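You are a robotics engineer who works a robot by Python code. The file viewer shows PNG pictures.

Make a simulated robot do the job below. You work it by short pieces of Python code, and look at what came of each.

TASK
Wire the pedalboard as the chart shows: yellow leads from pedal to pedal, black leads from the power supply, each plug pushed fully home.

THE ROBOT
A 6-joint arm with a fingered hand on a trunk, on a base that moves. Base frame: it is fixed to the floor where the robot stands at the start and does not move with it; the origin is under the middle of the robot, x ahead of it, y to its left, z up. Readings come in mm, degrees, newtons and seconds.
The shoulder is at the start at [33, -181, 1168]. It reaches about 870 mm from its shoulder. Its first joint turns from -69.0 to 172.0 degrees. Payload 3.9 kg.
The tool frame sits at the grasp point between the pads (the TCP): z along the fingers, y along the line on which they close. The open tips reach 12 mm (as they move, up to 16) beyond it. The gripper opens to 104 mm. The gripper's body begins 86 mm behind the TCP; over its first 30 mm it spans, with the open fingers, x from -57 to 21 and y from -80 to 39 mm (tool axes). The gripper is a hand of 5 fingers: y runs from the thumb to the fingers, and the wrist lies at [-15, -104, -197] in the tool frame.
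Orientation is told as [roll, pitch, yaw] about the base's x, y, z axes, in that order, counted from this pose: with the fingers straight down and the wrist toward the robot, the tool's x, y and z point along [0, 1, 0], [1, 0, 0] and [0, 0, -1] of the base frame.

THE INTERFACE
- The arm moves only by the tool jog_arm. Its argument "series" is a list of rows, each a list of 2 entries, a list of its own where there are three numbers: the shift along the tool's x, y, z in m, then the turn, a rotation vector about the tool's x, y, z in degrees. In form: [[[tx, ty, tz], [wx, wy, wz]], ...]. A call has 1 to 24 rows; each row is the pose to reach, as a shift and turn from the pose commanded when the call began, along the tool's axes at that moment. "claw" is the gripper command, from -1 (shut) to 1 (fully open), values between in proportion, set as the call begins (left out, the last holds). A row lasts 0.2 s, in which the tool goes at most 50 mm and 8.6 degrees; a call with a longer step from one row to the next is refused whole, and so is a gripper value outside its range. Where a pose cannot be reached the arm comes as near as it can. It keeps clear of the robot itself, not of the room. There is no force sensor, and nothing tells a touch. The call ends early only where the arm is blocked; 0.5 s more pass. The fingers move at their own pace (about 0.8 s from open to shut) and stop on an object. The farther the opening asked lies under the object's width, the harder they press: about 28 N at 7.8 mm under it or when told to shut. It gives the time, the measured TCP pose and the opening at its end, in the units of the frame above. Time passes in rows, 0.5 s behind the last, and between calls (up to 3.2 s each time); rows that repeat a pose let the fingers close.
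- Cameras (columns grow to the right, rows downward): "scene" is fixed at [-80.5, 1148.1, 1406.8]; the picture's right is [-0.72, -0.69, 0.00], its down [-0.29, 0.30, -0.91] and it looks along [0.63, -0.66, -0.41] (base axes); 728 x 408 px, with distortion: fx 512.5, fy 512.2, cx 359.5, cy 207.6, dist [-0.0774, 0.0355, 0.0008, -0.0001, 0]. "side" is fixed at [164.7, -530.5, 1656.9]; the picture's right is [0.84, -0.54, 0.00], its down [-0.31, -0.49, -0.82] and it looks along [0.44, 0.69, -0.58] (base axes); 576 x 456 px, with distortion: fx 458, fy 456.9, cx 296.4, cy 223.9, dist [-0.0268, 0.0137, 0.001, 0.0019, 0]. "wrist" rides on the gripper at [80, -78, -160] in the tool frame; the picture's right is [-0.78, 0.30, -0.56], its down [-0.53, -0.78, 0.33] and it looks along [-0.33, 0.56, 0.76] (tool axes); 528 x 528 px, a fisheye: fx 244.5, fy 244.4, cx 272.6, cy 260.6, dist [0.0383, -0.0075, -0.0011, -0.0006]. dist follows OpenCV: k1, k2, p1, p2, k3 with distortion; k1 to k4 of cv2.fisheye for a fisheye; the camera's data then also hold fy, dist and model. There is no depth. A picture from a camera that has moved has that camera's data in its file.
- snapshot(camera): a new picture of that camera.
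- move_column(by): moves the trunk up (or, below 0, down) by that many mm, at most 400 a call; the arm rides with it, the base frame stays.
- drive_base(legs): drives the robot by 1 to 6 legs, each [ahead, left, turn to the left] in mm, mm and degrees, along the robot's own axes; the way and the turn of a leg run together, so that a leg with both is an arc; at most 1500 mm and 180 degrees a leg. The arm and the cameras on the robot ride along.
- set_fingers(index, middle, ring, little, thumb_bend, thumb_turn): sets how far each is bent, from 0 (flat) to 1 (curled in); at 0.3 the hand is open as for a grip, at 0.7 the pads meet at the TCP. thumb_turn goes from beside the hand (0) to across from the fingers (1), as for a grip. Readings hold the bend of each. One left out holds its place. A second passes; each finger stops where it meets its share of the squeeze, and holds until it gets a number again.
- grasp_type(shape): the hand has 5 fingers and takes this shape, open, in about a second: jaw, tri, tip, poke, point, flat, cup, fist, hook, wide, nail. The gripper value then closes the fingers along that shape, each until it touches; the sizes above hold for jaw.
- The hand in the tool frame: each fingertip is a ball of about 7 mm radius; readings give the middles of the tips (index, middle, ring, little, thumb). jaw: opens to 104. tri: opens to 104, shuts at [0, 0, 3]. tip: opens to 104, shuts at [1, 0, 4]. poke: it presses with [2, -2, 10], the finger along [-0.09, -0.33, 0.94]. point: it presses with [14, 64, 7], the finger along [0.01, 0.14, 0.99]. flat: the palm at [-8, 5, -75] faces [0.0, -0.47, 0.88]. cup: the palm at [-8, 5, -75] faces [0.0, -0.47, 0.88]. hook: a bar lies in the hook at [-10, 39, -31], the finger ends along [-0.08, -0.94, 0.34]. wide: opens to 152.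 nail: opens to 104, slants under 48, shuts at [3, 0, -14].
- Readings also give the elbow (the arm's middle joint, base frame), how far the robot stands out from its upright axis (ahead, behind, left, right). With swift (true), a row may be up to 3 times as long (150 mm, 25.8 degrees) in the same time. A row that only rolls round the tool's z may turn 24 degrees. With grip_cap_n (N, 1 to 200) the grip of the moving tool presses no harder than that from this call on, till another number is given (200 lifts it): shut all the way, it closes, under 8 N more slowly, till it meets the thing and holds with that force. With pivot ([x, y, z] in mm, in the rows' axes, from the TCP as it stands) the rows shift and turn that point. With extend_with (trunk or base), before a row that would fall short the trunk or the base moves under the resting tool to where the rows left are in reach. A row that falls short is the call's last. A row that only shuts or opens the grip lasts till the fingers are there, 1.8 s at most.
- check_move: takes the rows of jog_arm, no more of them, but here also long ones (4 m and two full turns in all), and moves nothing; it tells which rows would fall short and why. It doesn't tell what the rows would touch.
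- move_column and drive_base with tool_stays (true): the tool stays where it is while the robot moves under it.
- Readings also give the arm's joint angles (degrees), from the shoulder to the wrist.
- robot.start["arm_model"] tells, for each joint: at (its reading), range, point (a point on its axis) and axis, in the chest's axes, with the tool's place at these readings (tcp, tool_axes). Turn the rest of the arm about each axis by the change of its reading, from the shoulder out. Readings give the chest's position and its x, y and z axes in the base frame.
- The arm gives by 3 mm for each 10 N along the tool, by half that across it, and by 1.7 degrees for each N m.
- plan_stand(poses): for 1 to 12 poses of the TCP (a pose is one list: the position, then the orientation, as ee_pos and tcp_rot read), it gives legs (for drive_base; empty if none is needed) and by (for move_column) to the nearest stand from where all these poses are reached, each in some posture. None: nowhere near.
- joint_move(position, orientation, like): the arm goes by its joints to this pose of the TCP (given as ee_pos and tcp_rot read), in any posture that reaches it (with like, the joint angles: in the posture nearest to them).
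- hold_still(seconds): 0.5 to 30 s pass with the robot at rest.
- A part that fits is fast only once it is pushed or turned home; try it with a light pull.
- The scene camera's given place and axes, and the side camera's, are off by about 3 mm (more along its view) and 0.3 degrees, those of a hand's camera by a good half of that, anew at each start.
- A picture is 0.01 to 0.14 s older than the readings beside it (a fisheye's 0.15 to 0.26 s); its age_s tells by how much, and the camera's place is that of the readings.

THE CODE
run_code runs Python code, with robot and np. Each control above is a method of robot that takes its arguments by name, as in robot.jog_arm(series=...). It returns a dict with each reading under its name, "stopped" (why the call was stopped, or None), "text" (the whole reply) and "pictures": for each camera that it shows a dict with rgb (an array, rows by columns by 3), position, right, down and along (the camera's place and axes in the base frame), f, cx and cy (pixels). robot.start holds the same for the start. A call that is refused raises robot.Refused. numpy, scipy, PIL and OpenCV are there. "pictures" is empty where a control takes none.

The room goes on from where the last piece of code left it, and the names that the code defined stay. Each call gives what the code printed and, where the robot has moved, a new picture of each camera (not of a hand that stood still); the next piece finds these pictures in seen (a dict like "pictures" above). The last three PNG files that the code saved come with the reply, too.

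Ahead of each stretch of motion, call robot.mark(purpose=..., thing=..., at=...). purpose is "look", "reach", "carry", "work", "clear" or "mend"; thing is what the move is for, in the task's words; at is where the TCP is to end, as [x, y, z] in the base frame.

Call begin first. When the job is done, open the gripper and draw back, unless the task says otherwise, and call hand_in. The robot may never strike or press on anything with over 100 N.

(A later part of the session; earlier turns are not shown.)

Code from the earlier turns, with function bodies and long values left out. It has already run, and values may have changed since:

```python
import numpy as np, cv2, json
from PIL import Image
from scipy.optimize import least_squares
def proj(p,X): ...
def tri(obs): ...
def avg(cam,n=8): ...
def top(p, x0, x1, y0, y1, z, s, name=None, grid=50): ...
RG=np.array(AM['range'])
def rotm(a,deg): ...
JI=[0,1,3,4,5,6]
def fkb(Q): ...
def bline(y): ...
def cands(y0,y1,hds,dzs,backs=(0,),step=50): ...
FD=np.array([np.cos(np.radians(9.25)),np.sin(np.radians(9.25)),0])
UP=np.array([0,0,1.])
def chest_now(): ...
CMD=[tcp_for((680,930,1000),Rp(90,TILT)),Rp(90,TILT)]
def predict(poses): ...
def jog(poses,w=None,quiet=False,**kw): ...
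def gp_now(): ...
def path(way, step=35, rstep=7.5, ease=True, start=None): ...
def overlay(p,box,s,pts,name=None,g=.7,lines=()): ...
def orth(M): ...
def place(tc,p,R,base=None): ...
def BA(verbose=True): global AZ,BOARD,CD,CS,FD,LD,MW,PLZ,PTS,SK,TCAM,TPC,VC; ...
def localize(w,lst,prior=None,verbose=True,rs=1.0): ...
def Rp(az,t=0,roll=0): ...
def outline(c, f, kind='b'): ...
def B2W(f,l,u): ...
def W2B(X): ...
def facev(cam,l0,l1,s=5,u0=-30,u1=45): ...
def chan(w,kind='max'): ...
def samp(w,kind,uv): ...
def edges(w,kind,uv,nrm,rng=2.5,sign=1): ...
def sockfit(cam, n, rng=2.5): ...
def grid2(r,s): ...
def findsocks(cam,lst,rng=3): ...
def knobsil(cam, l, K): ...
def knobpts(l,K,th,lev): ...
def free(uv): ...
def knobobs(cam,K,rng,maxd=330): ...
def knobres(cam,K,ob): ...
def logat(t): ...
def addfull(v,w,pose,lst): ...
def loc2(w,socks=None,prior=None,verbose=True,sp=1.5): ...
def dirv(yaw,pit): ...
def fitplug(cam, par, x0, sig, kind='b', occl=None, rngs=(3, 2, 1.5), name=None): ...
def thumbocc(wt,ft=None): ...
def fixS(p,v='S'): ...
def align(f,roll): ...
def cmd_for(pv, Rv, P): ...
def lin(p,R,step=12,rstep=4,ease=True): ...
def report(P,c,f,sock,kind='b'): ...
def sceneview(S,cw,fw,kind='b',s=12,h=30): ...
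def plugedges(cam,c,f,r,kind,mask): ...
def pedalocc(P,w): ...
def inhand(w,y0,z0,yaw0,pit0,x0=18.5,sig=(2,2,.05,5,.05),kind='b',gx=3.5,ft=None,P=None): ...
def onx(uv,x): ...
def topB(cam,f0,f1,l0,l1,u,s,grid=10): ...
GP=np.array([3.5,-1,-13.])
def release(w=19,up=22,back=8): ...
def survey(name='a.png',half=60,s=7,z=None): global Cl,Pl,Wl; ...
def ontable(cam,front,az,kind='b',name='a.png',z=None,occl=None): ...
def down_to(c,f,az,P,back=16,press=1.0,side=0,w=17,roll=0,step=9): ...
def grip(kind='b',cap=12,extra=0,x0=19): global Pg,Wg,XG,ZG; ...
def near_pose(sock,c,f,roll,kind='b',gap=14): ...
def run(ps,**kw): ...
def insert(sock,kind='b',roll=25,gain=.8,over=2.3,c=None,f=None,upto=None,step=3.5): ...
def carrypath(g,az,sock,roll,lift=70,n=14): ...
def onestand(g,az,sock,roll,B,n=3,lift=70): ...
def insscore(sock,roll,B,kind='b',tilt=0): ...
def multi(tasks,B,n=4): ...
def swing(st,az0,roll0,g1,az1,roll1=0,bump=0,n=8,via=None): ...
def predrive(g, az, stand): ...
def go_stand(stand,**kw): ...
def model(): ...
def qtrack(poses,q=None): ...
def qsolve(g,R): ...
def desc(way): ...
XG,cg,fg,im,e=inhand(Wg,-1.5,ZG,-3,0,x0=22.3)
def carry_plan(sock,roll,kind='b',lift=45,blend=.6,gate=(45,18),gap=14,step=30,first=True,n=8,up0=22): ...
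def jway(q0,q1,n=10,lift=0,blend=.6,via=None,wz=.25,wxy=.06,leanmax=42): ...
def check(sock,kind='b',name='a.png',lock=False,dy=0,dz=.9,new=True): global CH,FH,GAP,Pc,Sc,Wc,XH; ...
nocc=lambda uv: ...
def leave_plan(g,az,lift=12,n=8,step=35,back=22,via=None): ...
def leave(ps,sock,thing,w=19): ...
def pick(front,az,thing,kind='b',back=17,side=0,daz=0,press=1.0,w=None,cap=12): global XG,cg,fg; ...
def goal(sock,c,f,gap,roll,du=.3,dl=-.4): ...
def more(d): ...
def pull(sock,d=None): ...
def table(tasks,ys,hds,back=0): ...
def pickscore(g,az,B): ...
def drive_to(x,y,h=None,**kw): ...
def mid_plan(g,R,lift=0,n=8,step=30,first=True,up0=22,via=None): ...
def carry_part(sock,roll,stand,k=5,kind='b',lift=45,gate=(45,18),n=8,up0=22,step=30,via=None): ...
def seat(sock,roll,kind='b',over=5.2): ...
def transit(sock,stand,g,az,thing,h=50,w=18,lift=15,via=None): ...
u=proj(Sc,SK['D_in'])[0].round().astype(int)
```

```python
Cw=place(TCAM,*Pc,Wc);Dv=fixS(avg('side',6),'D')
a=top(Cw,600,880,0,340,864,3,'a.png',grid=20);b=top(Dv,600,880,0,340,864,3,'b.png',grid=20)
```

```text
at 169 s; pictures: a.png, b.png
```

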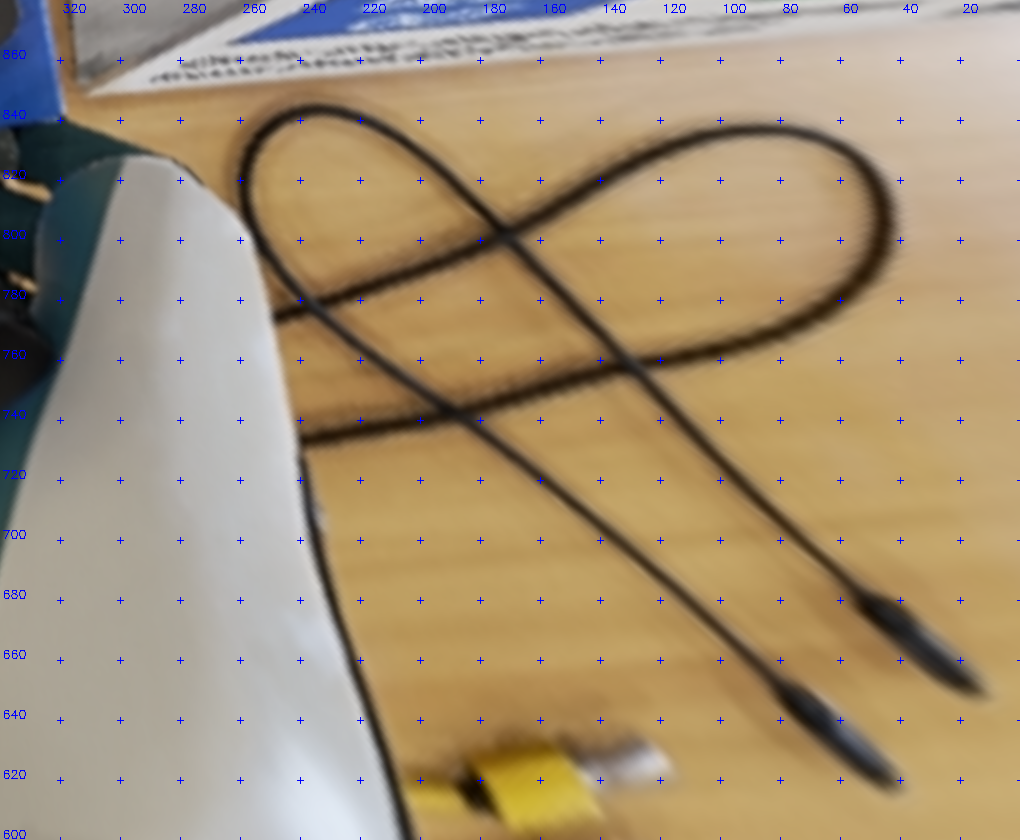

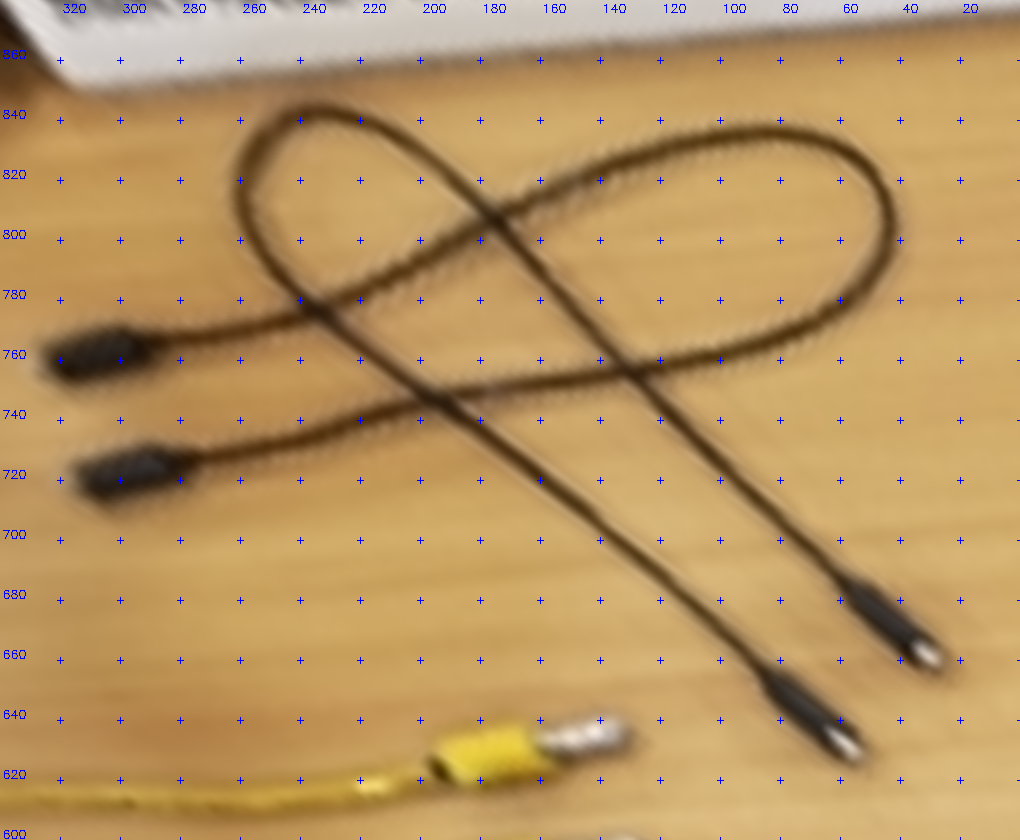

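```python
print(robot.start['arm_model'])
table([((718,292,PLZ),100),('P_dc',25),('P_dc',10),('S4',25)],[250,300,350,400,474,550,650,700,750,800,850,900],[25,30,35,40,45,50,55,60])
```

```text
{'at': [-8.55, 135.89, 0.0, 126.4, 80.08, -26.74, 63.87], 'range': [[-66.0, 170.0], [-23.0, 147.0], [0.0, 0.0], [2.0, 144.0], [-164.0, 164.0], [-115.0, 115.0], [-172.0, 172.0]], 'point': [[61.8, -107.8, -1.5], [61.8, -177.5, -1.3], [73.7, -246.4, 69.2], [130.8, -407.2, 228.8], [221.3, -384.0, 189.0], [412.8, -325.6, 110.4], [448.4, -325.3, 68.5]], 'axis': [[-0.0002, -1.0, 0.0032], [-0.986, 0.0008, 0.1669], [0.0, 0.0, 0.0], [0.1164, 0.7201, 0.684], [0.7226, 0.4111, -0.5558], [0.6913, -0.4265, 0.5833], [0.6465, 0.0046, -0.7629]], 'slides': [False, False, False, False, False, False, False], 'tcp': [528.2, -310.1, -80.6], 'tool_axes': [[-0.0147, 0.9999, -0.0065], [0.9982, 0.0151, 0.0572], [0.0573, -0.0056, -0.9983]]}
      25 30 35 40 45 50 55 60 |  25 30 35 40 45 50 55 60 |  25 30 35 40 45 50 55 60 |  25 30 35 40 45 50 55 60
 250  13 19 25 31 36 33 30 23 |   .  .  .  .  .  .  .  . |   .  .  .  .  .  .  .  . |   .  .  .  .  .  .  .  .
 300  21 26 33 35 32 30 21  . |   .  .  .  .  .  .  .  . |   .  .  .  .  .  .  .  . |   .  .  .  .  .  .  .  .
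 350  29 35 36 33 30 18  .  . |   .  .  .  .  .  .  .  . |   .  .  .  .  .  .  .  . |   .  .  .  .  .  .  .  8
 400  37 38 35 30 15  .  .  . |   .  .  .  .  .  .  .  . |   .  .  .  .  .  .  .  . |   .  .  .  .  .  9  7  5
 474  41 37 26  .  .  .  .  . |   .  .  .  .  .  .  .  . |   .  .  .  .  .  .  .  . |   .  .  . 10  7  5  4  5
 550  37 24  .  .  .  .  .  . |   .  .  .  .  .  .  .  . |   .  .  .  .  .  .  .  . |   .  6 10  7  5  5  7 13
 650  22  4  .  .  .  .  .  . |   .  .  .  .  .  8  5  3 |   .  .  .  .  .  .  .  1 |  13 10  8  7  9 14 19  .
 700  18  3  .  .  .  .  .  . |   .  .  . 11  7  5  3  2 |   .  .  .  .  .  4  0  . |  13 11  9 10 14 21  .  .
 750  17  6  .  .  .  .  .  . |   .  . 11  7  5  3  2  4 |   .  .  .  8  4  1  .  . |  14 12 12 15 22 11  .  .
 800  12 12 10  .  .  .  .  . |   . 11  8  5  3  3  4  9 |   .  .  9  5  2  .  .  . |  13 15 16 21 18  .  .  .
 850   .  .  .  .  .  .  .  . |  12  9  6  4  4  5 10 18 |   . 11  7  4  1  .  .  . |   . 15 20 22 10  .  .  .
 900   .  .  .  .  .  .  .  . |  11  8  6  5  6 11 19  . |  13  9  6  3  1  .  1  8 |   .  . 12 16  .  .  .  .
at 169 s; pictures: none, as the robot has not moved
```

```python
def Gq(Q):
    q,toc,tow=model();cp,cR=chest_now();o,Ro=tow(np.zeros(3),np.eye(3))
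    p,R,pts,_=fkb(np.atleast_2d(Q));Rw=Ro@R;return o+p@cR.T+Rw@GP,Rw,[o+x@cR.T for x in np.moveaxis(np.array(pts),1,0)] if False else None
def freeway(q0,GL,xz,q1=None,mm=16,wg=.25,wx=25,init=None):
    # joint path from q0 whose pinch passes GL (list), plug pointing up by about xz; optionally ending in q1
    q,toc,tow=model();cp,cR=chest_now();o,Ro=tow(np.zeros(3),np.eye(3));GL=np.array(GL,float);n=len(GL);xz=np.array(xz,float)
    def G(Q):
        p,R,pts,_=fkb(Q);Rw=Ro@R;return o+p@cR.T+Rw@GP,Rw
    s=np.linspace(0,1,n+2)[1:-1,None];Q0=np.tile(q0,(n,1)) if q1 is None else q0+(q1-q0)*s
    if init is not None: Q0=q0+(init-q0)*s
    def f(x):
        Q=Q0.copy();Q[:,JI]+=x.reshape(-1,6);g,Rw=G(Q);QA=np.vstack([q0,Q]+([] if q1 is None else [q1]))[:,JI]
        lim=np.maximum(0,mm-np.minimum(Q[:,JI]-RG[JI,0],RG[JI,1]-Q[:,JI]));ext=np.maximum(0,30-Q[:,3]);sing=np.maximum(0,25+Q[:,5]);q2=np.maximum(0,Q[:,1]-max(72,q0[1]))
        return np.r_[np.diff(QA,axis=0).ravel()*.25,np.diff(QA,2,axis=0).ravel()*.5,((g-GL)*wg).ravel(),2*lim.ravel(),2*ext,2*sing,2*q2,wx*(Rw[:,2,0]-xz)]
    x=least_squares(f,np.zeros(n*6)).x;Q=Q0.copy();Q[:,JI]+=x.reshape(-1,6);g,Rw=G(Q);return [(a,orth(b)) for a,b in zip(g,Rw)],Q
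SA=(bline(474),474,30);SB=(bline(800),800,30)
def vis(g,stand): return predrive(g,0,stand)[0]
gA,aA=predrive((718,292,PLZ+22),100,SA);qA,s=qsolve(gA,Rp(aA));print(qA,s)
GL=[(722,280,960),(732,245,1060),(740,205,1170),(738,165,1280),(725,125,1380),(705,90,1450),(690,65,1475)]
way,Q=freeway(qA,[vis(g,SA) for g in GL],[.15,.35,.55,.7,.8,.8,.8]);desc(way);print(Q.round(0))
table([('P_dc',25),('P_dc',32),('P_dc',40)],[700,750,800,850,900],[25,30,35,40,45,50,55,60])
```

```text
[ -9.91  37.68   0.   101.12  17.78 -56.5   32.81] 42.69205304847025
   [760. 492. 959.] FLU [ -83. -132.   57.] az 95 lean 8 xz 0.02
   [ 783.  464. 1058.] FLU [ -64. -163.  157.] az 71 lean 27 xz 0.2
   [ 804.  426. 1170.] FLU [ -50. -204.  269.] az 59 lean 50 xz 0.46
   [ 817.  391. 1281.] FLU [ -43. -240.  379.] az 59 lean 73 xz 0.64
   [ 823.  360. 1384.] FLU [ -41. -272.  482.] az 63 lean 91 xz 0.7
   [ 823.  324. 1458.] FLU [ -47. -307.  556.] az 61 lean 101 xz 0.72
   [ 824.  292. 1492.] FLU [ -52. -339.  590.] az 52 lean 104 xz 0.72
[[  -9.   35.    0.  110.   -3.  -72.   61.]
 [  -7.   35.    0.  115.  -24.  -86.   84.]
 [  -1.   39.    0.  115.  -42.  -95.  100.]
 [   6.   45.    0.  109.  -58.  -99.  109.]
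 [  15.   52.    0.   99.  -69. -100.  112.]
 [  23.   58.    0.   89.  -77. -101.  112.]
 [  30.   60.    0.   80.  -82. -101.  111.]]
      25 30 35 40 45 50 55 60 |  25 30 35 40 45 50 55 60 |  25 30 35 40 45 50 55 60
 700   .  .  . 11  7  5  3  2 |   .  .  6 11  8  7  6  7 |   .  . 15 12 11 10 11 15
 750   .  . 11  7  5  3  2  4 |   . 11 11  8  6  6  7 11 |   . 14 12 10 10 11 15 23
 800   . 11  8  5  3  3  4  9 |  12 11  8  7  6  7 11 20 |  14 12 10  9 11 14 22 18
 850  12  9  6  4  4  5 10 18 |  12  9  7  6  7 12 20 12 |  12 10 10 11 14 22 22  .
 900  11  8  6  5  6 11 19  . |  10  8  7  8 12 20 14  . |  11 10 11 14 21 24  .  .
at 169 s; pictures: none, as the robot has not moved
```

```python
gg=SK['P_dc']-FD*80+UP*22;gv,a=predrive(gg,0,SB);Rv=rotm(UP,a)@Rp(AZ,0,27);q1,s1=qsolve(gv,Rv);print(gg,q1,s1)
GL2=[(660,480,1430),(662,580,1370),(668,670,1290),(680,745,1195),(695,805,1095),(713,845,1000)]
way2,Q2=freeway(Q[-1],[vis(g,SB) for g in GL2],[.7,.6,.5,.35,.2,.1],q1=q1,wx=10);desc(way2);print(Q2.round(0))
# transit to the pick
gh=np.array([721,288,PLZ+50]);gp_,azp=predrive(gh,100,SA);print(gp_,azp);ps=leave_plan(gp_,azp,lift=15)
```

```text
[702.26 861.1  923.64] [  35.01   -2.29    0.     67.22  -11.79 -105.72  109.36] 9.282839738275825
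   [ 780.  379. 1437.] FLU [ -81. -246.  535.] az 57 lean 92 xz 0.8
   [ 743.  451. 1368.] FLU [-106. -169.  467.] az 49 lean 75 xz 0.86
   [ 721.  532. 1286.] FLU [-114.  -86.  385.] az 35 lean 59 xz 0.82
   [ 708.  613. 1193.] FLU [-115.   -4.  291.] az 34 lean 44 xz 0.7
   [ 703.  676. 1092.] FLU [-109.   60.  191.] az 37 lean 33 xz 0.53
   [698. 722. 998.] FLU [-107.  106.   96.] az 35 lean 27 xz 0.33
[[  30.   42.    0.   99.  -83. -100.  102.]
 [  31.   20.    0.  113.  -79.  -99.   96.]
 [  30.    2.    0.  118.  -71.  -99.   92.]
 [  26.   -7.    0.  114.  -58.  -99.   91.]
 [  25.   -8.    0.  103.  -44.  -99.   94.]
 [  28.   -6.    0.   86.  -28. -100.  101.]]
[753.42 494.94 916.98] 119.8
   [811. 397. 942.] FLU [ -47. -233.   40.] az 22 lean 25 xz 0.04
   [806. 412. 944.] FLU [ -50. -218.   42.] az 37 lean 23 xz 0.08
   [799. 427. 944.] FLU [ -54. -202.   42.] az 52 lean 21 xz 0.1
   [791. 442. 943.] FLU [ -59. -186.   41.] az 67 lean 18 xz 0.12
   [783. 457. 939.] FLU [ -66. -170.   37.] az 81 lean 15 xz 0.12
   [774. 470. 933.] FLU [ -72. -155.   31.] az 95 lean 11 xz 0.1
   [764. 483. 925.] FLU [ -80. -141.   23.] az 108 lean 6 xz 0.06
   [753. 495. 917.] FLU [ -88. -128.   15.] az 120 lean 0 xz 0.0
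22 (array([-11.,  43.,   0., 105.,  21., -59.,  36.]), np.float64(14.7)) 36.72541054643723
at 169 s; pictures: none, as the robot has not moved
```

```python
transit('DELAY DC',SA,(719.5,292,PLZ),100,'plug of the fourth black lead',h=52)
```

```text
[750.65 498.2  918.98] 119.8
   [811. 398. 942.] FLU [ -47. -233.   40.] az 22 lean 25 xz 0.04
   [806. 413. 944.] FLU [ -50. -217.   43.] az 37 lean 23 xz 0.08
   [798. 429. 945.] FLU [ -55. -200.   43.] az 52 lean 21 xz 0.1
   [790. 444. 944.] FLU [ -60. -184.   42.] az 67 lean 18 xz 0.12
   [781. 459. 940.] FLU [ -67. -168.   38.] az 81 lean 15 xz 0.11
   [772. 473. 934.] FLU [ -74. -152.   33.] az 95 lean 10 xz 0.1
   [761. 486. 927.] FLU [ -82. -138.   25.] az 108 lean 6 xz 0.06
   [751. 498. 919.] FLU [ -91. -124.   17.] az 120 lean 0 xz 0.0
22 (array([-11.,  42.,   0., 106.,  20., -60.,  36.]), np.float64(14.7)) 36.59924442256751
22 (array([-11.,  42.,   0., 106.,  20., -60.,  36.]), np.float64(14.7))
t 174.2 stopped None pos [753.1 495.9 904.7] err(F,L,U) [-0.12  0.27 -1.28] rot [-0.15  0.26  0.1 ] w 17.2 q [-10.9, 42.2, 0.0, 105.7, 20.6, -59.7, 35.7]
{'time': 175.6, 'stopped': None, 'ee_pos': [719.7, 287.2, 904.2], 'tcp_rot': [0.1, 0.2, 10.0], 'width': 17.2, 'joint angles': [-10.8, 42.2, 0.0, 105.5, 20.7, -59.6, 35.8], 'robot x, y, heading': [138.7, 476.6, 29.8]}
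cmd-read [-0.77  0.68  0.59]
[717.36 291.15 917.8 ]
loc-read [ 0.47  3.57  0.69  0.08 -0.01  0.34] | loc-cmd FLU [1.98 2.42 1.06] [0.1  0.14 0.4 ] | socks 7 0.04 knobs 0
at 176 s; pictures: scene, wrist, side, a.png
```

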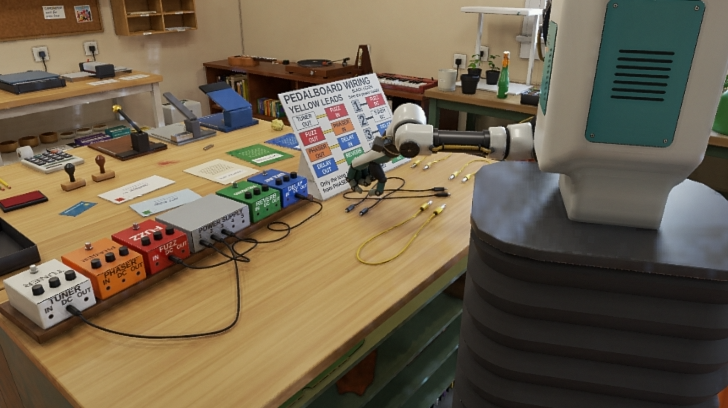

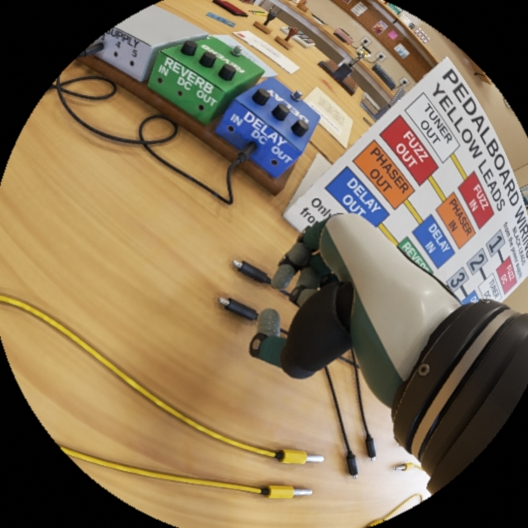

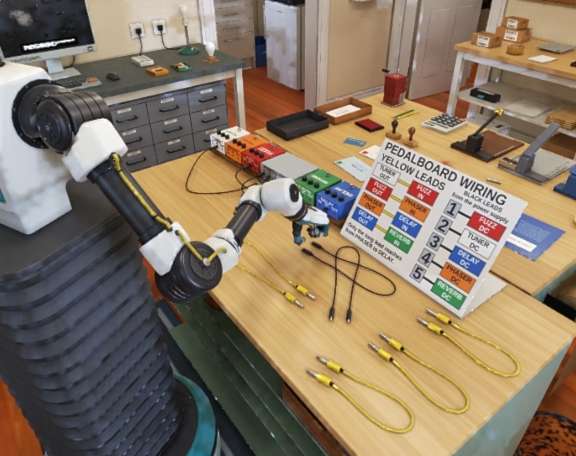

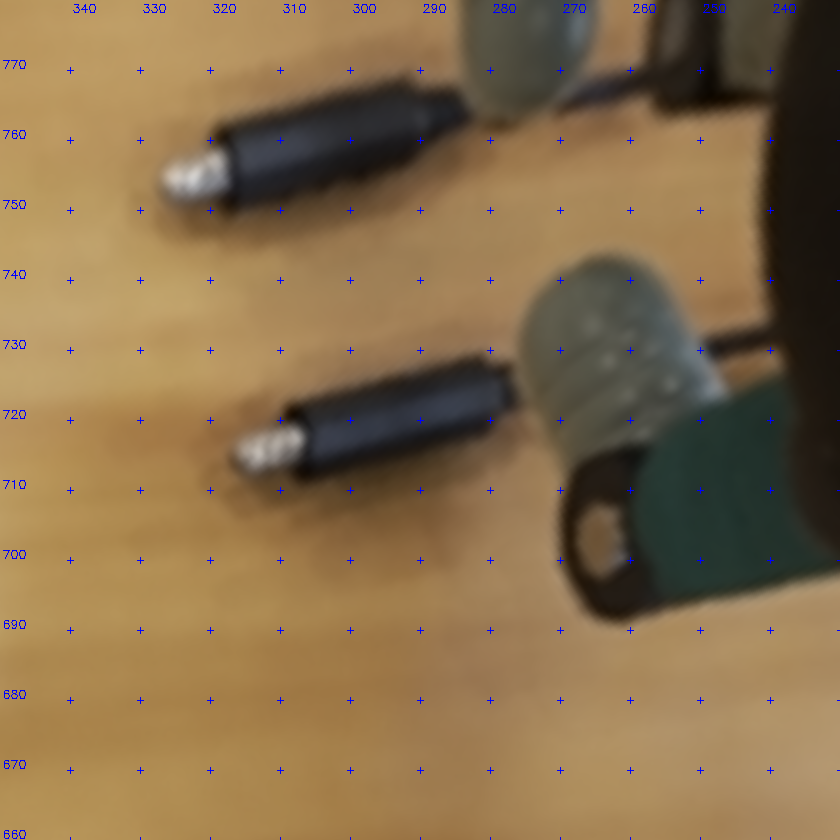

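```python
pick((716.5,307.7),104.5,'plug of the fourth black lead')
```

```text
on table [716.51 307.61 104.77   5.5 ] 0.07
6 (array([ -9.,  36.,   0.,  97.,  21., -52.,  25.]), np.float64(39.2))
t 177.2 stopped None pos [721.5 286.2 853.2] err(F,L,U) [0.5  0.8  0.66] rot [ 0.07  0.24 -0.08] w 16.5 q [-8.8, 36.5, 0.0, 96.4, 21.3, -51.9, 24.9]
before closing [ 22.06   0.22 -13.    -0.45  -0.     5.58] [721.5 286.2 853.2]
t 178.7 stopped None pos [721.1 285.  851.8] err(F,L,U) [-0.09 -0.32 -0.74] rot [ 0.03  0.43 -0.18] w 6.7 q [-8.9, 36.6, 0.0, 96.4, 21.3, -51.9, 24.9]
[[5.6, 8.9, -13.1], [3.4, -12.4, -16.6]]
loc-read [-0.14  0.29  0.27 -0.02 -0.01  0.08] | loc-cmd FLU [0.53 0.02 0.94] [ 0.03  0.38 -0.12] | socks 6 0.12 knobs 0 
in hand [ 23.32  -1.32 -13.5   -4.55   0.     5.61] 0.09
at 179 s; pictures: scene, wrist, side, b.png, a.png
```

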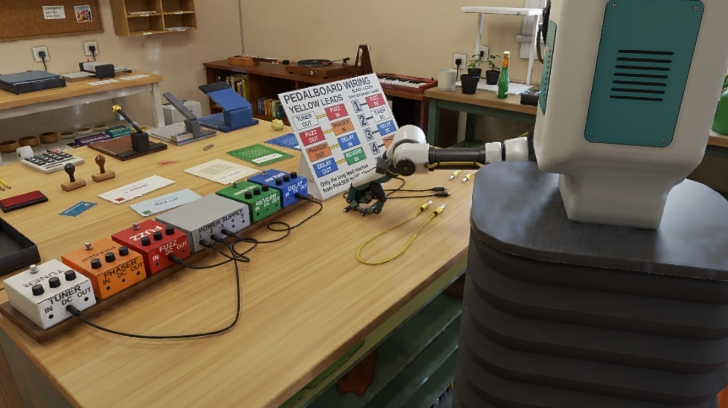

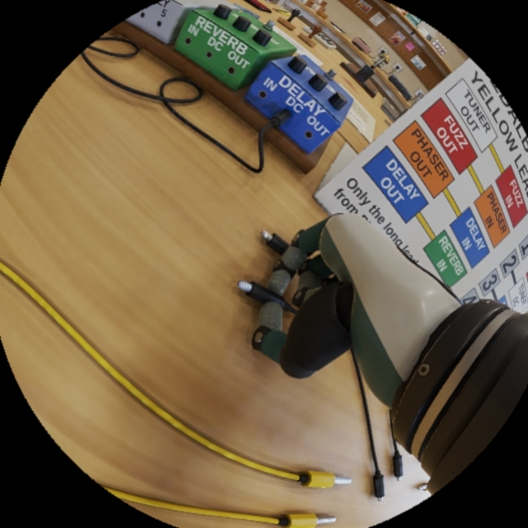

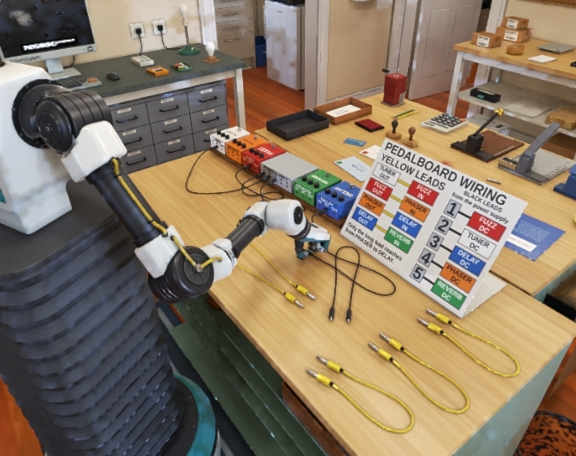

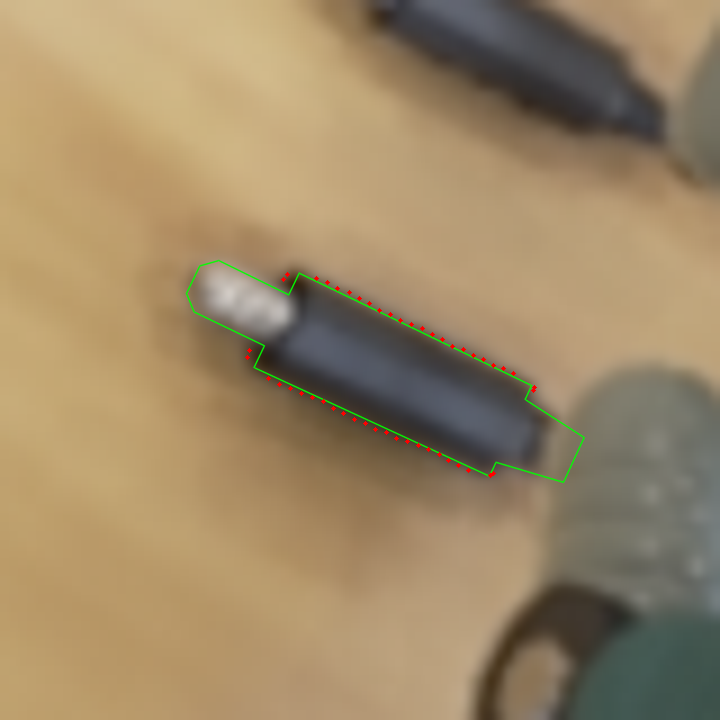

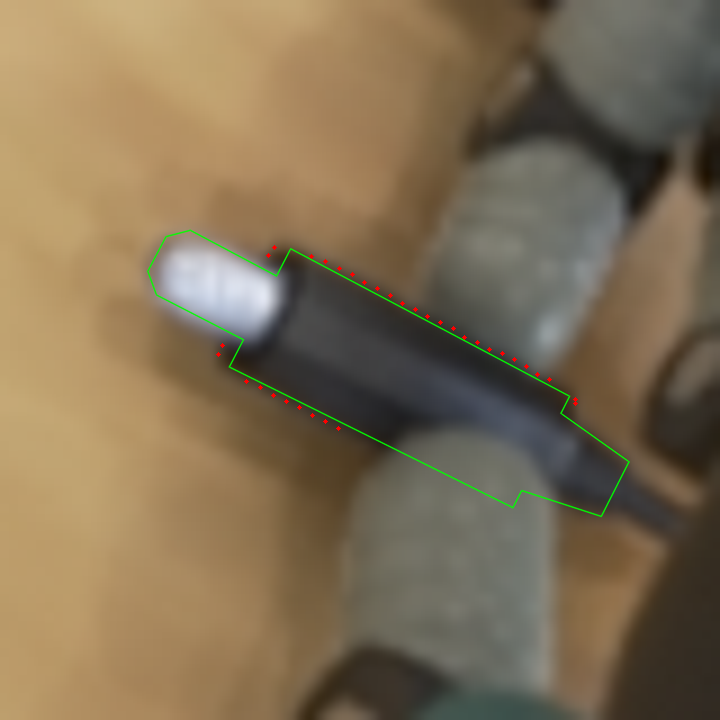

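```python
g0=gp_now();R=CMD[1];g1=g0+UP*22;ps=path([(g1,R)],step=8,ease=False);q0=qtrack(ps)[-1][0]
GL=[(724,280,960),(734,245,1060),(742,205,1170),(738,165,1280),(725,125,1380),(705,90,1450),(690,65,1475)]
way,Q=freeway(q0,GL,[.15,.35,.55,.7,.8,.8,.8]);desc(way)
ps+=path(way,step=30,rstep=8,start=(g1,R));print(len(ps),predict(ps));PSL=ps
for i,(p,Rr) in enumerate(ps): print(i,(p+Rr@GP).round(0),end='; ')
assert predict(ps)[1]>8
robot.mark(purpose='carry',thing='fourth black lead, drawn up out of the one it is woven with',at=[float(v) for v in ps[-1][0]])
jog(ps[:19]);None
```

```text
[728. 283. 958.] FLU [-148. -332.   56.] az 78 lean 7 xz 0.01
   [ 742.  250. 1058.] FLU [-140. -368.  156.] az 53 lean 26 xz 0.18
   [ 747.  206. 1170.] FLU [-141. -412.  269.] az 40 lean 49 xz 0.45
   [ 746.  168. 1281.] FLU [-149. -449.  379.] az 39 lean 72 xz 0.64
   [ 740.  137. 1383.] FLU [-159. -479.  482.] az 44 lean 91 xz 0.71
   [ 727.  103. 1457.] FLU [-177. -510.  556.] az 42 lean 101 xz 0.72
   [ 718.   73. 1491.] FLU [-192. -538.  590.] az 35 lean 104 xz 0.73
28 (array([  29.,   60.,    0.,   80.,  -82., -101.,  113.]), np.float64(13.9))
0 [719. 288. 873.]; 1 [719. 288. 880.]; 2 [719. 288. 888.]; 3 [721. 288. 898.]; 4 [723. 286. 918.]; 5 [725. 285. 938.]; 6 [728. 283. 958.]; 7 [731. 275. 982.]; 8 [ 734.  267. 1006.]; 9 [ 738.  259. 1030.]; 10 [ 741.  251. 1053.]; 11 [ 743.  241. 1080.]; 12 [ 744.  231. 1107.]; 13 [ 745.  220. 1134.]; 14 [ 747.  210. 1161.]; 15 [ 747.  200. 1188.]; 16 [ 746.  191. 1216.]; 17 [ 746.  181. 1243.]; 18 [ 746.  172. 1271.]; 19 [ 745.  163. 1298.]; 20 [ 743.  154. 1326.]; 21 [ 742.  146. 1354.]; 22 [ 740.  137. 1381.]; 23 [ 736.  126. 1407.]; 24 [ 731.  114. 1434.]; 25 [ 727.  101. 1459.]; 26 [ 721.   83. 1481.]; 27 [ 718.   73. 1491.]; t 182.9 stopped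 None pos [ 756.   162.7 1265.1] err(F,L,U) [ 2.45 -0.34  0.48] rot [0.08 0.06 0.11] w 6.8 q [7.2, 42.4, 0.0, 108.3, -56.6, -97.1, 107.1]
at 183 s; pictures: scene, wrist, side
```

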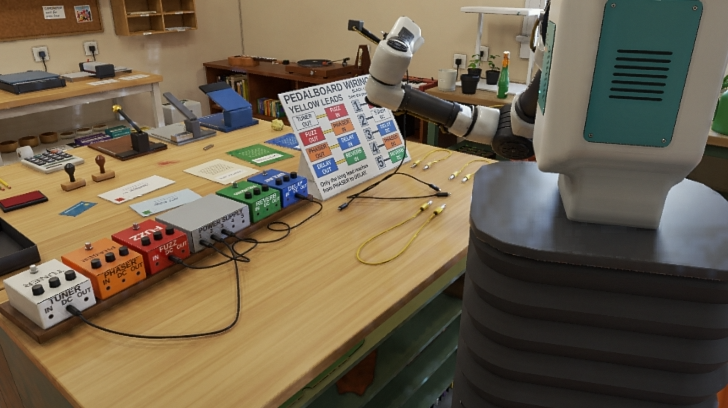

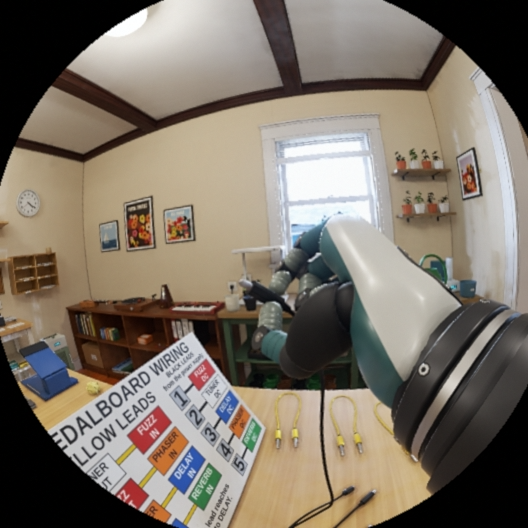

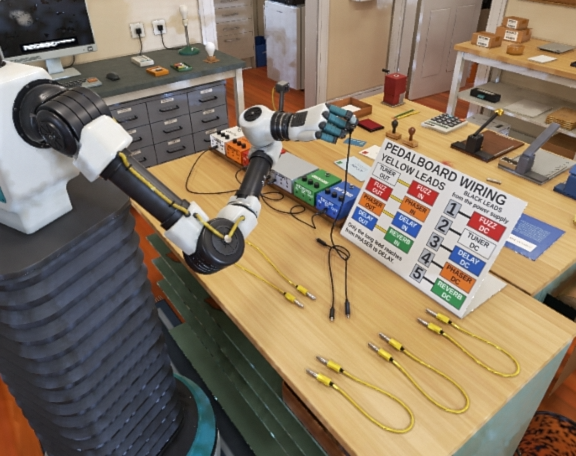

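```python
S=fixS(avg('scene',5));Dv=fixS(avg('side',5),'D')
a=overlay(S,(325,125,465,225),6,[],g=.75);b=overlay(Dv,(295,200,385,330),600/130,[],g=.75)
Image.fromarray(np.hstack([a[:600],b[:600]])).save('a.png')
```

```text
at 184 s; pictures: a.png
```

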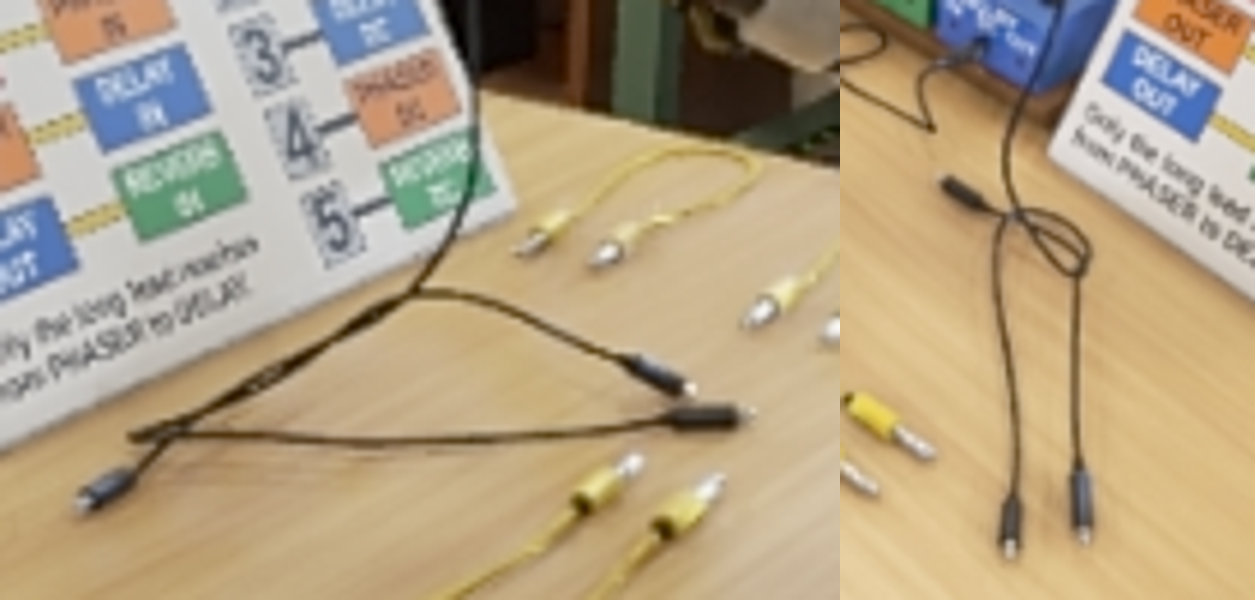

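```python
def zoom2(bs=(325,95,475,225),bd=(290,170,400,335),name='a.png',H=650):
    S=fixS(avg('scene',4));Dv=fixS(avg('side',4),'D')
    a=overlay(S,bs,H/(bs[3]-bs[1]),[],g=.75);b=overlay(Dv,bd,H/(bd[3]-bd[1]),[],g=.75);h=min(len(a),len(b))
    Image.fromarray(np.hstack([a[:h],b[:h]])).save(name);return S,Dv
jog(PSL[19:25]);S,Dv=zoom2()
```

```text
t 185.5 stopped None pos [ 741.3   99.6 1436.4] err(F,L,U) [ 4.66 -2.4   2.95] rot [ 0.13  0.18 -0.11] w 6.2 q [24.1, 52.9, 0.0, 90.5, -76.3, -97.6, 112.5]
at 188 s; pictures: scene, wrist, side, a.png
```

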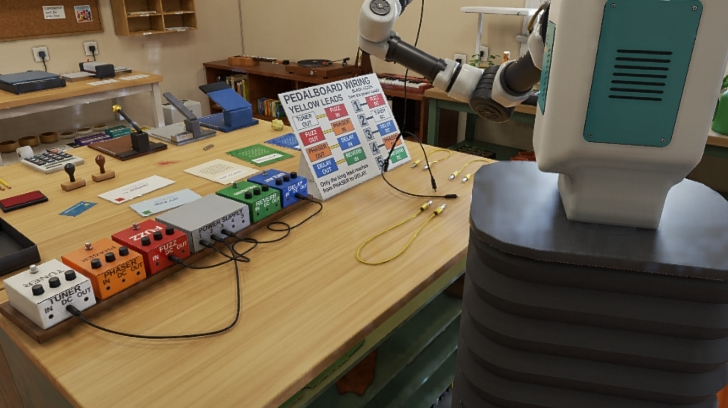

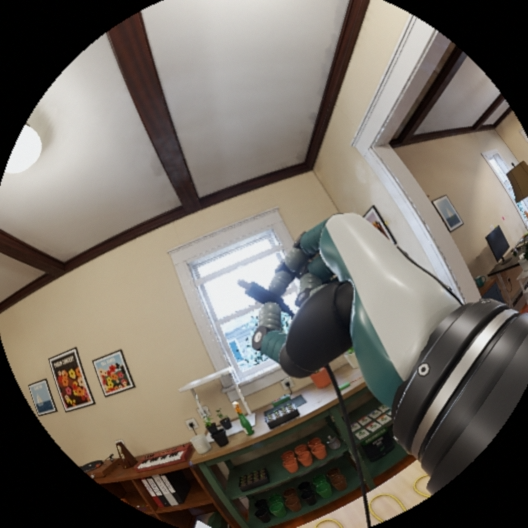

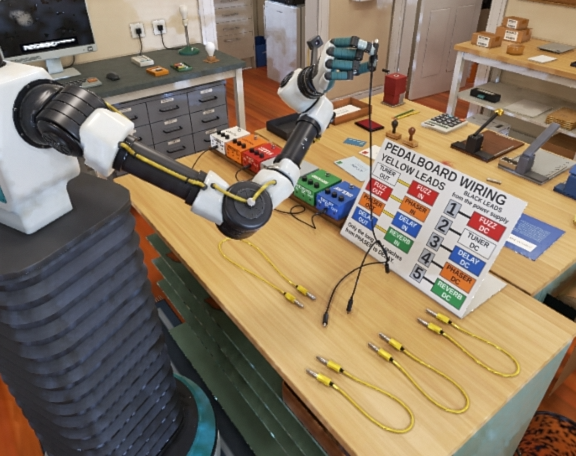

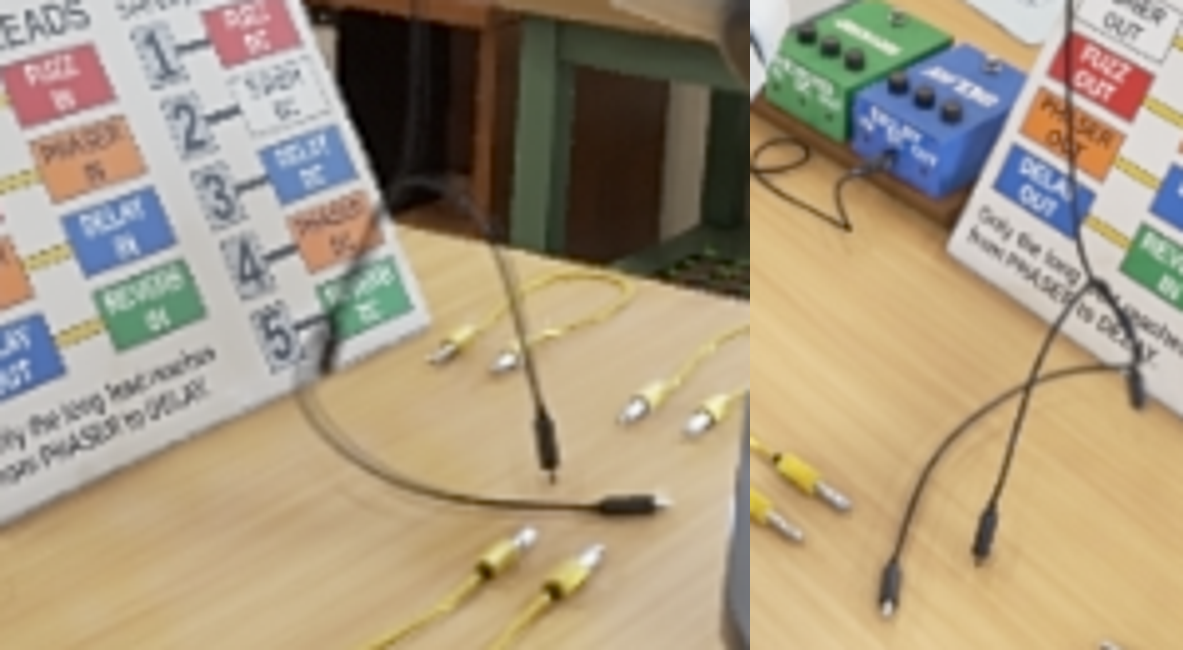

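```python
S,Dv=zoom2((365,105,470,215),(310,215,405,335),H=760)
print(S.get('age_s'),gp_now())
```

```text
0.114 [ 731.44  113.8  1433.56]
at 190 s; pictures: a.png
```

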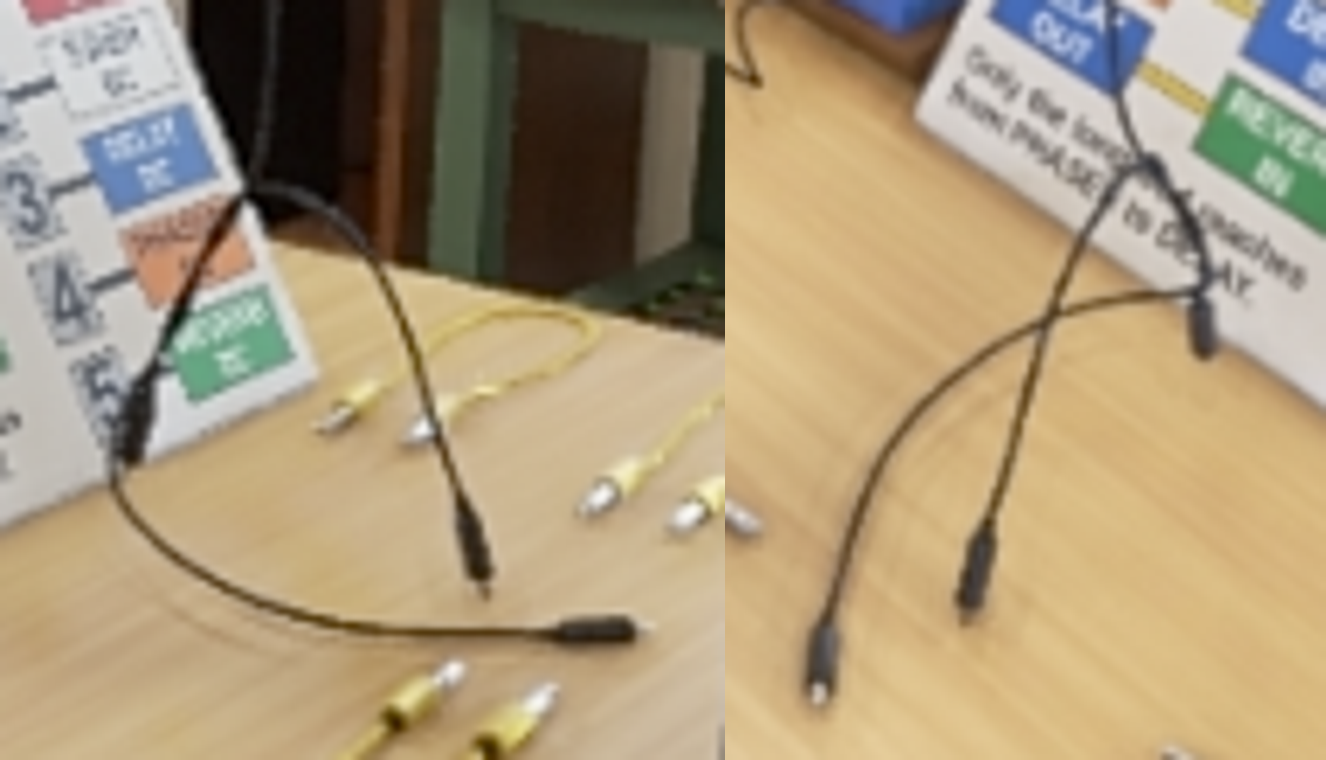

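```python
ks=760/110;kd=760/120
def T2(a,b): return tri([S,Dv],[(365+a[0]/ks-.5,105+a[1]/ks-.5),(310+(b[0]-725)/kd-.5,215+b[1]/kd-.5)])
for n,a,b in [('DU tip',(128,460),(1207,355)),('top',(247,193),(1147,162)),('DU rear',(147,378),(1203,290)),('E2 tip',(487,595),(967,622)),('E2 rear',(463,500),(987,525)),('E1 tip',(650,627),(818,700)),('E1 rear',(555,632),(828,618))]:
    try: print(n,T2(a,b))
    except Exception as e: print(e)
multi([('S4',27)],cands(550,750,(20,25,30,35),(170,),(0,),50),8)
```

```text
tri() takes 1 positional argument but 2 were given
tri() takes 1 positional argument but 2 were given
tri() takes 1 positional argument but 2 were given
tri() takes 1 positional argument but 2 were given
tri() takes 1 positional argument but 2 were given
tri() takes 1 positional argument but 2 were given
tri() takes 1 positional argument but 2 were given
[118. 750.  25. 170.] [14.] [[50, 16, 0, 32, 1, -83, 93]]
[126. 650.  25. 170.] [14.] [[54, 7, 0, 27, -6, -82, 101]]
[122. 700.  25. 170.] [13.] [[51, 12, 0, 32, -2, -84, 97]]
[118. 750.  35. 170.] [13.] [[35, 29, 0, 52, 14, -91, 99]]
[118. 750.  30. 170.] [13.] [[42, 22, 0, 44, 7, -88, 95]]
[131. 600.  30. 170.] [12.] [[50, 8, 0, 34, -5, -86, 105]]
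[122. 700.  30. 170.] [11.] [[44, 17, 0, 43, 3, -89, 98]]
[126. 650.  30. 170.] [11.] [[46, 12, 0, 41, -1, -89, 102]]
at 190 s; pictures: none, as the robot has not moved
```

```python
def T2(a,b): return tri([(S,np.array((365+a[0]/ks-.5,105+a[1]/ks-.5))),(Dv,np.array((310+(b[0]-725)/kd-.5,215+b[1]/kd-.5)))])
for n,a,b in [('DU tip',(128,460),(1207,355)),('top',(247,193),(1147,162)),('DU rear',(147,378),(1203,290)),('E2 tip',(487,595),(967,622)),('E2 rear',(463,500),(987,525)),('E1 tip',(650,627),(818,700)),('E1 rear',(555,632),(828,618))]:
    print(n,T2(a,b))
SB=(bline(650),650,25)
gn,Rn_=near_pose('S4',cg,fg,27);gg=gn-FD*45+UP*22;gv,a=predrive(gg,0,SB);q1,s1=qsolve(gv,rotm(UP,a)@Rn_);print(gg,gv,q1,s1)
GL=[(728,170,1370),(728,240,1290),(730,310,1205),(732,375,1120),(gv+[-5,-35,95])]
way,Q=freeway(model()[0],GL,[.7,.62,.52,.4,.2],q1=q1,wx=10);desc(way);print(Q.round(0))
ps=path(way[:4],step=30,rstep=8);print(len(ps),predict(ps))
```

```text
DU tip (array([830.08,  94.99, 891.29]), [array([0.23, 0.33]), array([ 0.24, -0.36])])
top (array([ 776.83,   87.93, 1015.14]), [array([0.3 , 0.47]), array([ 0.31, -0.54])])
DU rear (array([821.59,  94.14, 929.3 ]), [array([0.19, 0.29]), array([ 0.21, -0.31])])
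E2 tip (array([676.72,  51.28, 862.3 ]), [array([0.04, 0.07]), array([ 0.1 , -0.03])])
E2 rear (array([687.29,  57.06, 901.95]), [array([0.02, 0.05]), array([ 0.08, -0.01])])
E1 tip (array([603.83,  45.18, 868.26]), [array([-0.03, -0.01]), array([0.03, 0.08])])
E1 rear (array([628.81,  74.99, 868.78]), [array([-0.33, -0.31]), array([-0.23,  0.49])])
[737.9  590.86 923.34] [752.94 468.83 923.34] [  36.7     5.64    0.     64.31   -5.05 -105.83  104.88] 9.173317929232724
   [ 731.  173. 1369.] FLU [-162. -442.  467.] az 38 lean 84 xz 0.79
   [ 729.  238. 1289.] FLU [-154. -378.  387.] az 27 lean 68 xz 0.8
   [ 732.  306. 1204.] FLU [-140. -310.  302.] az 17 lean 52 xz 0.74
   [ 745.  375. 1115.] FLU [-116. -245.  214.] az 14 lean 38 xz 0.61
   [ 764.  437. 1011.] FLU [ -87. -186.  109.] az 13 lean 24 xz 0.37
[[  24.   38.    0.  102.  -73.  -99.  107.]
 [  23.   23.    0.  109.  -68.  -99.  103.]
 [  21.   10.    0.  111.  -60.  -99.  100.]
 [  22.    3.    0.  105.  -47.  -99.  100.]
 [  27.    2.    0.   89.  -28. -100.  101.]]
15 (array([ 22.,   3.,   0., 105., -47., -99., 100.]), np.float64(15.8))
at 190 s; pictures: none, as the robot has not moved
```

```python
robot.mark(purpose='carry',thing='fourth black lead to supply outlet 4',at=[float(v) for v in gn-Rn_@GP])
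run(ps);go_stand(SB);print(gp_now());S,Dv=zoom2((325,135,475,235),(290,200,420,335))
```

```text
15 (array([ 22.,   3.,   0., 105., -47., -99., 100.]), np.float64(15.8))
t 193.7 stopped None pos [ 751.3  373.2 1105.2] err(F,L,U) [ 0.77 -1.28  2.32] rot [0.07 0.09 0.08] w 6.2 q [20.8, 4.1, 0.0, 106.8, -45.6, -99.9, 99.8]
{'time': 195.8, 'stopped': None, 'ee_pos': [731.2, 494.3, 1103.6], 'tcp_rot': [37.4, -2.9, -82.9], 'width': 6.3, 'joint angles': [20.7, 4.1, 0.0, 106.6, -45.6, -99.8, 99.8], 'robot x, y, heading': [133.1, 642.0, 25.1]}
cmd-read [ 1.03 -1.44 -0.24]
[ 726.95  493.85 1115.74]
at 196 s; pictures: scene, wrist, side, a.png
```

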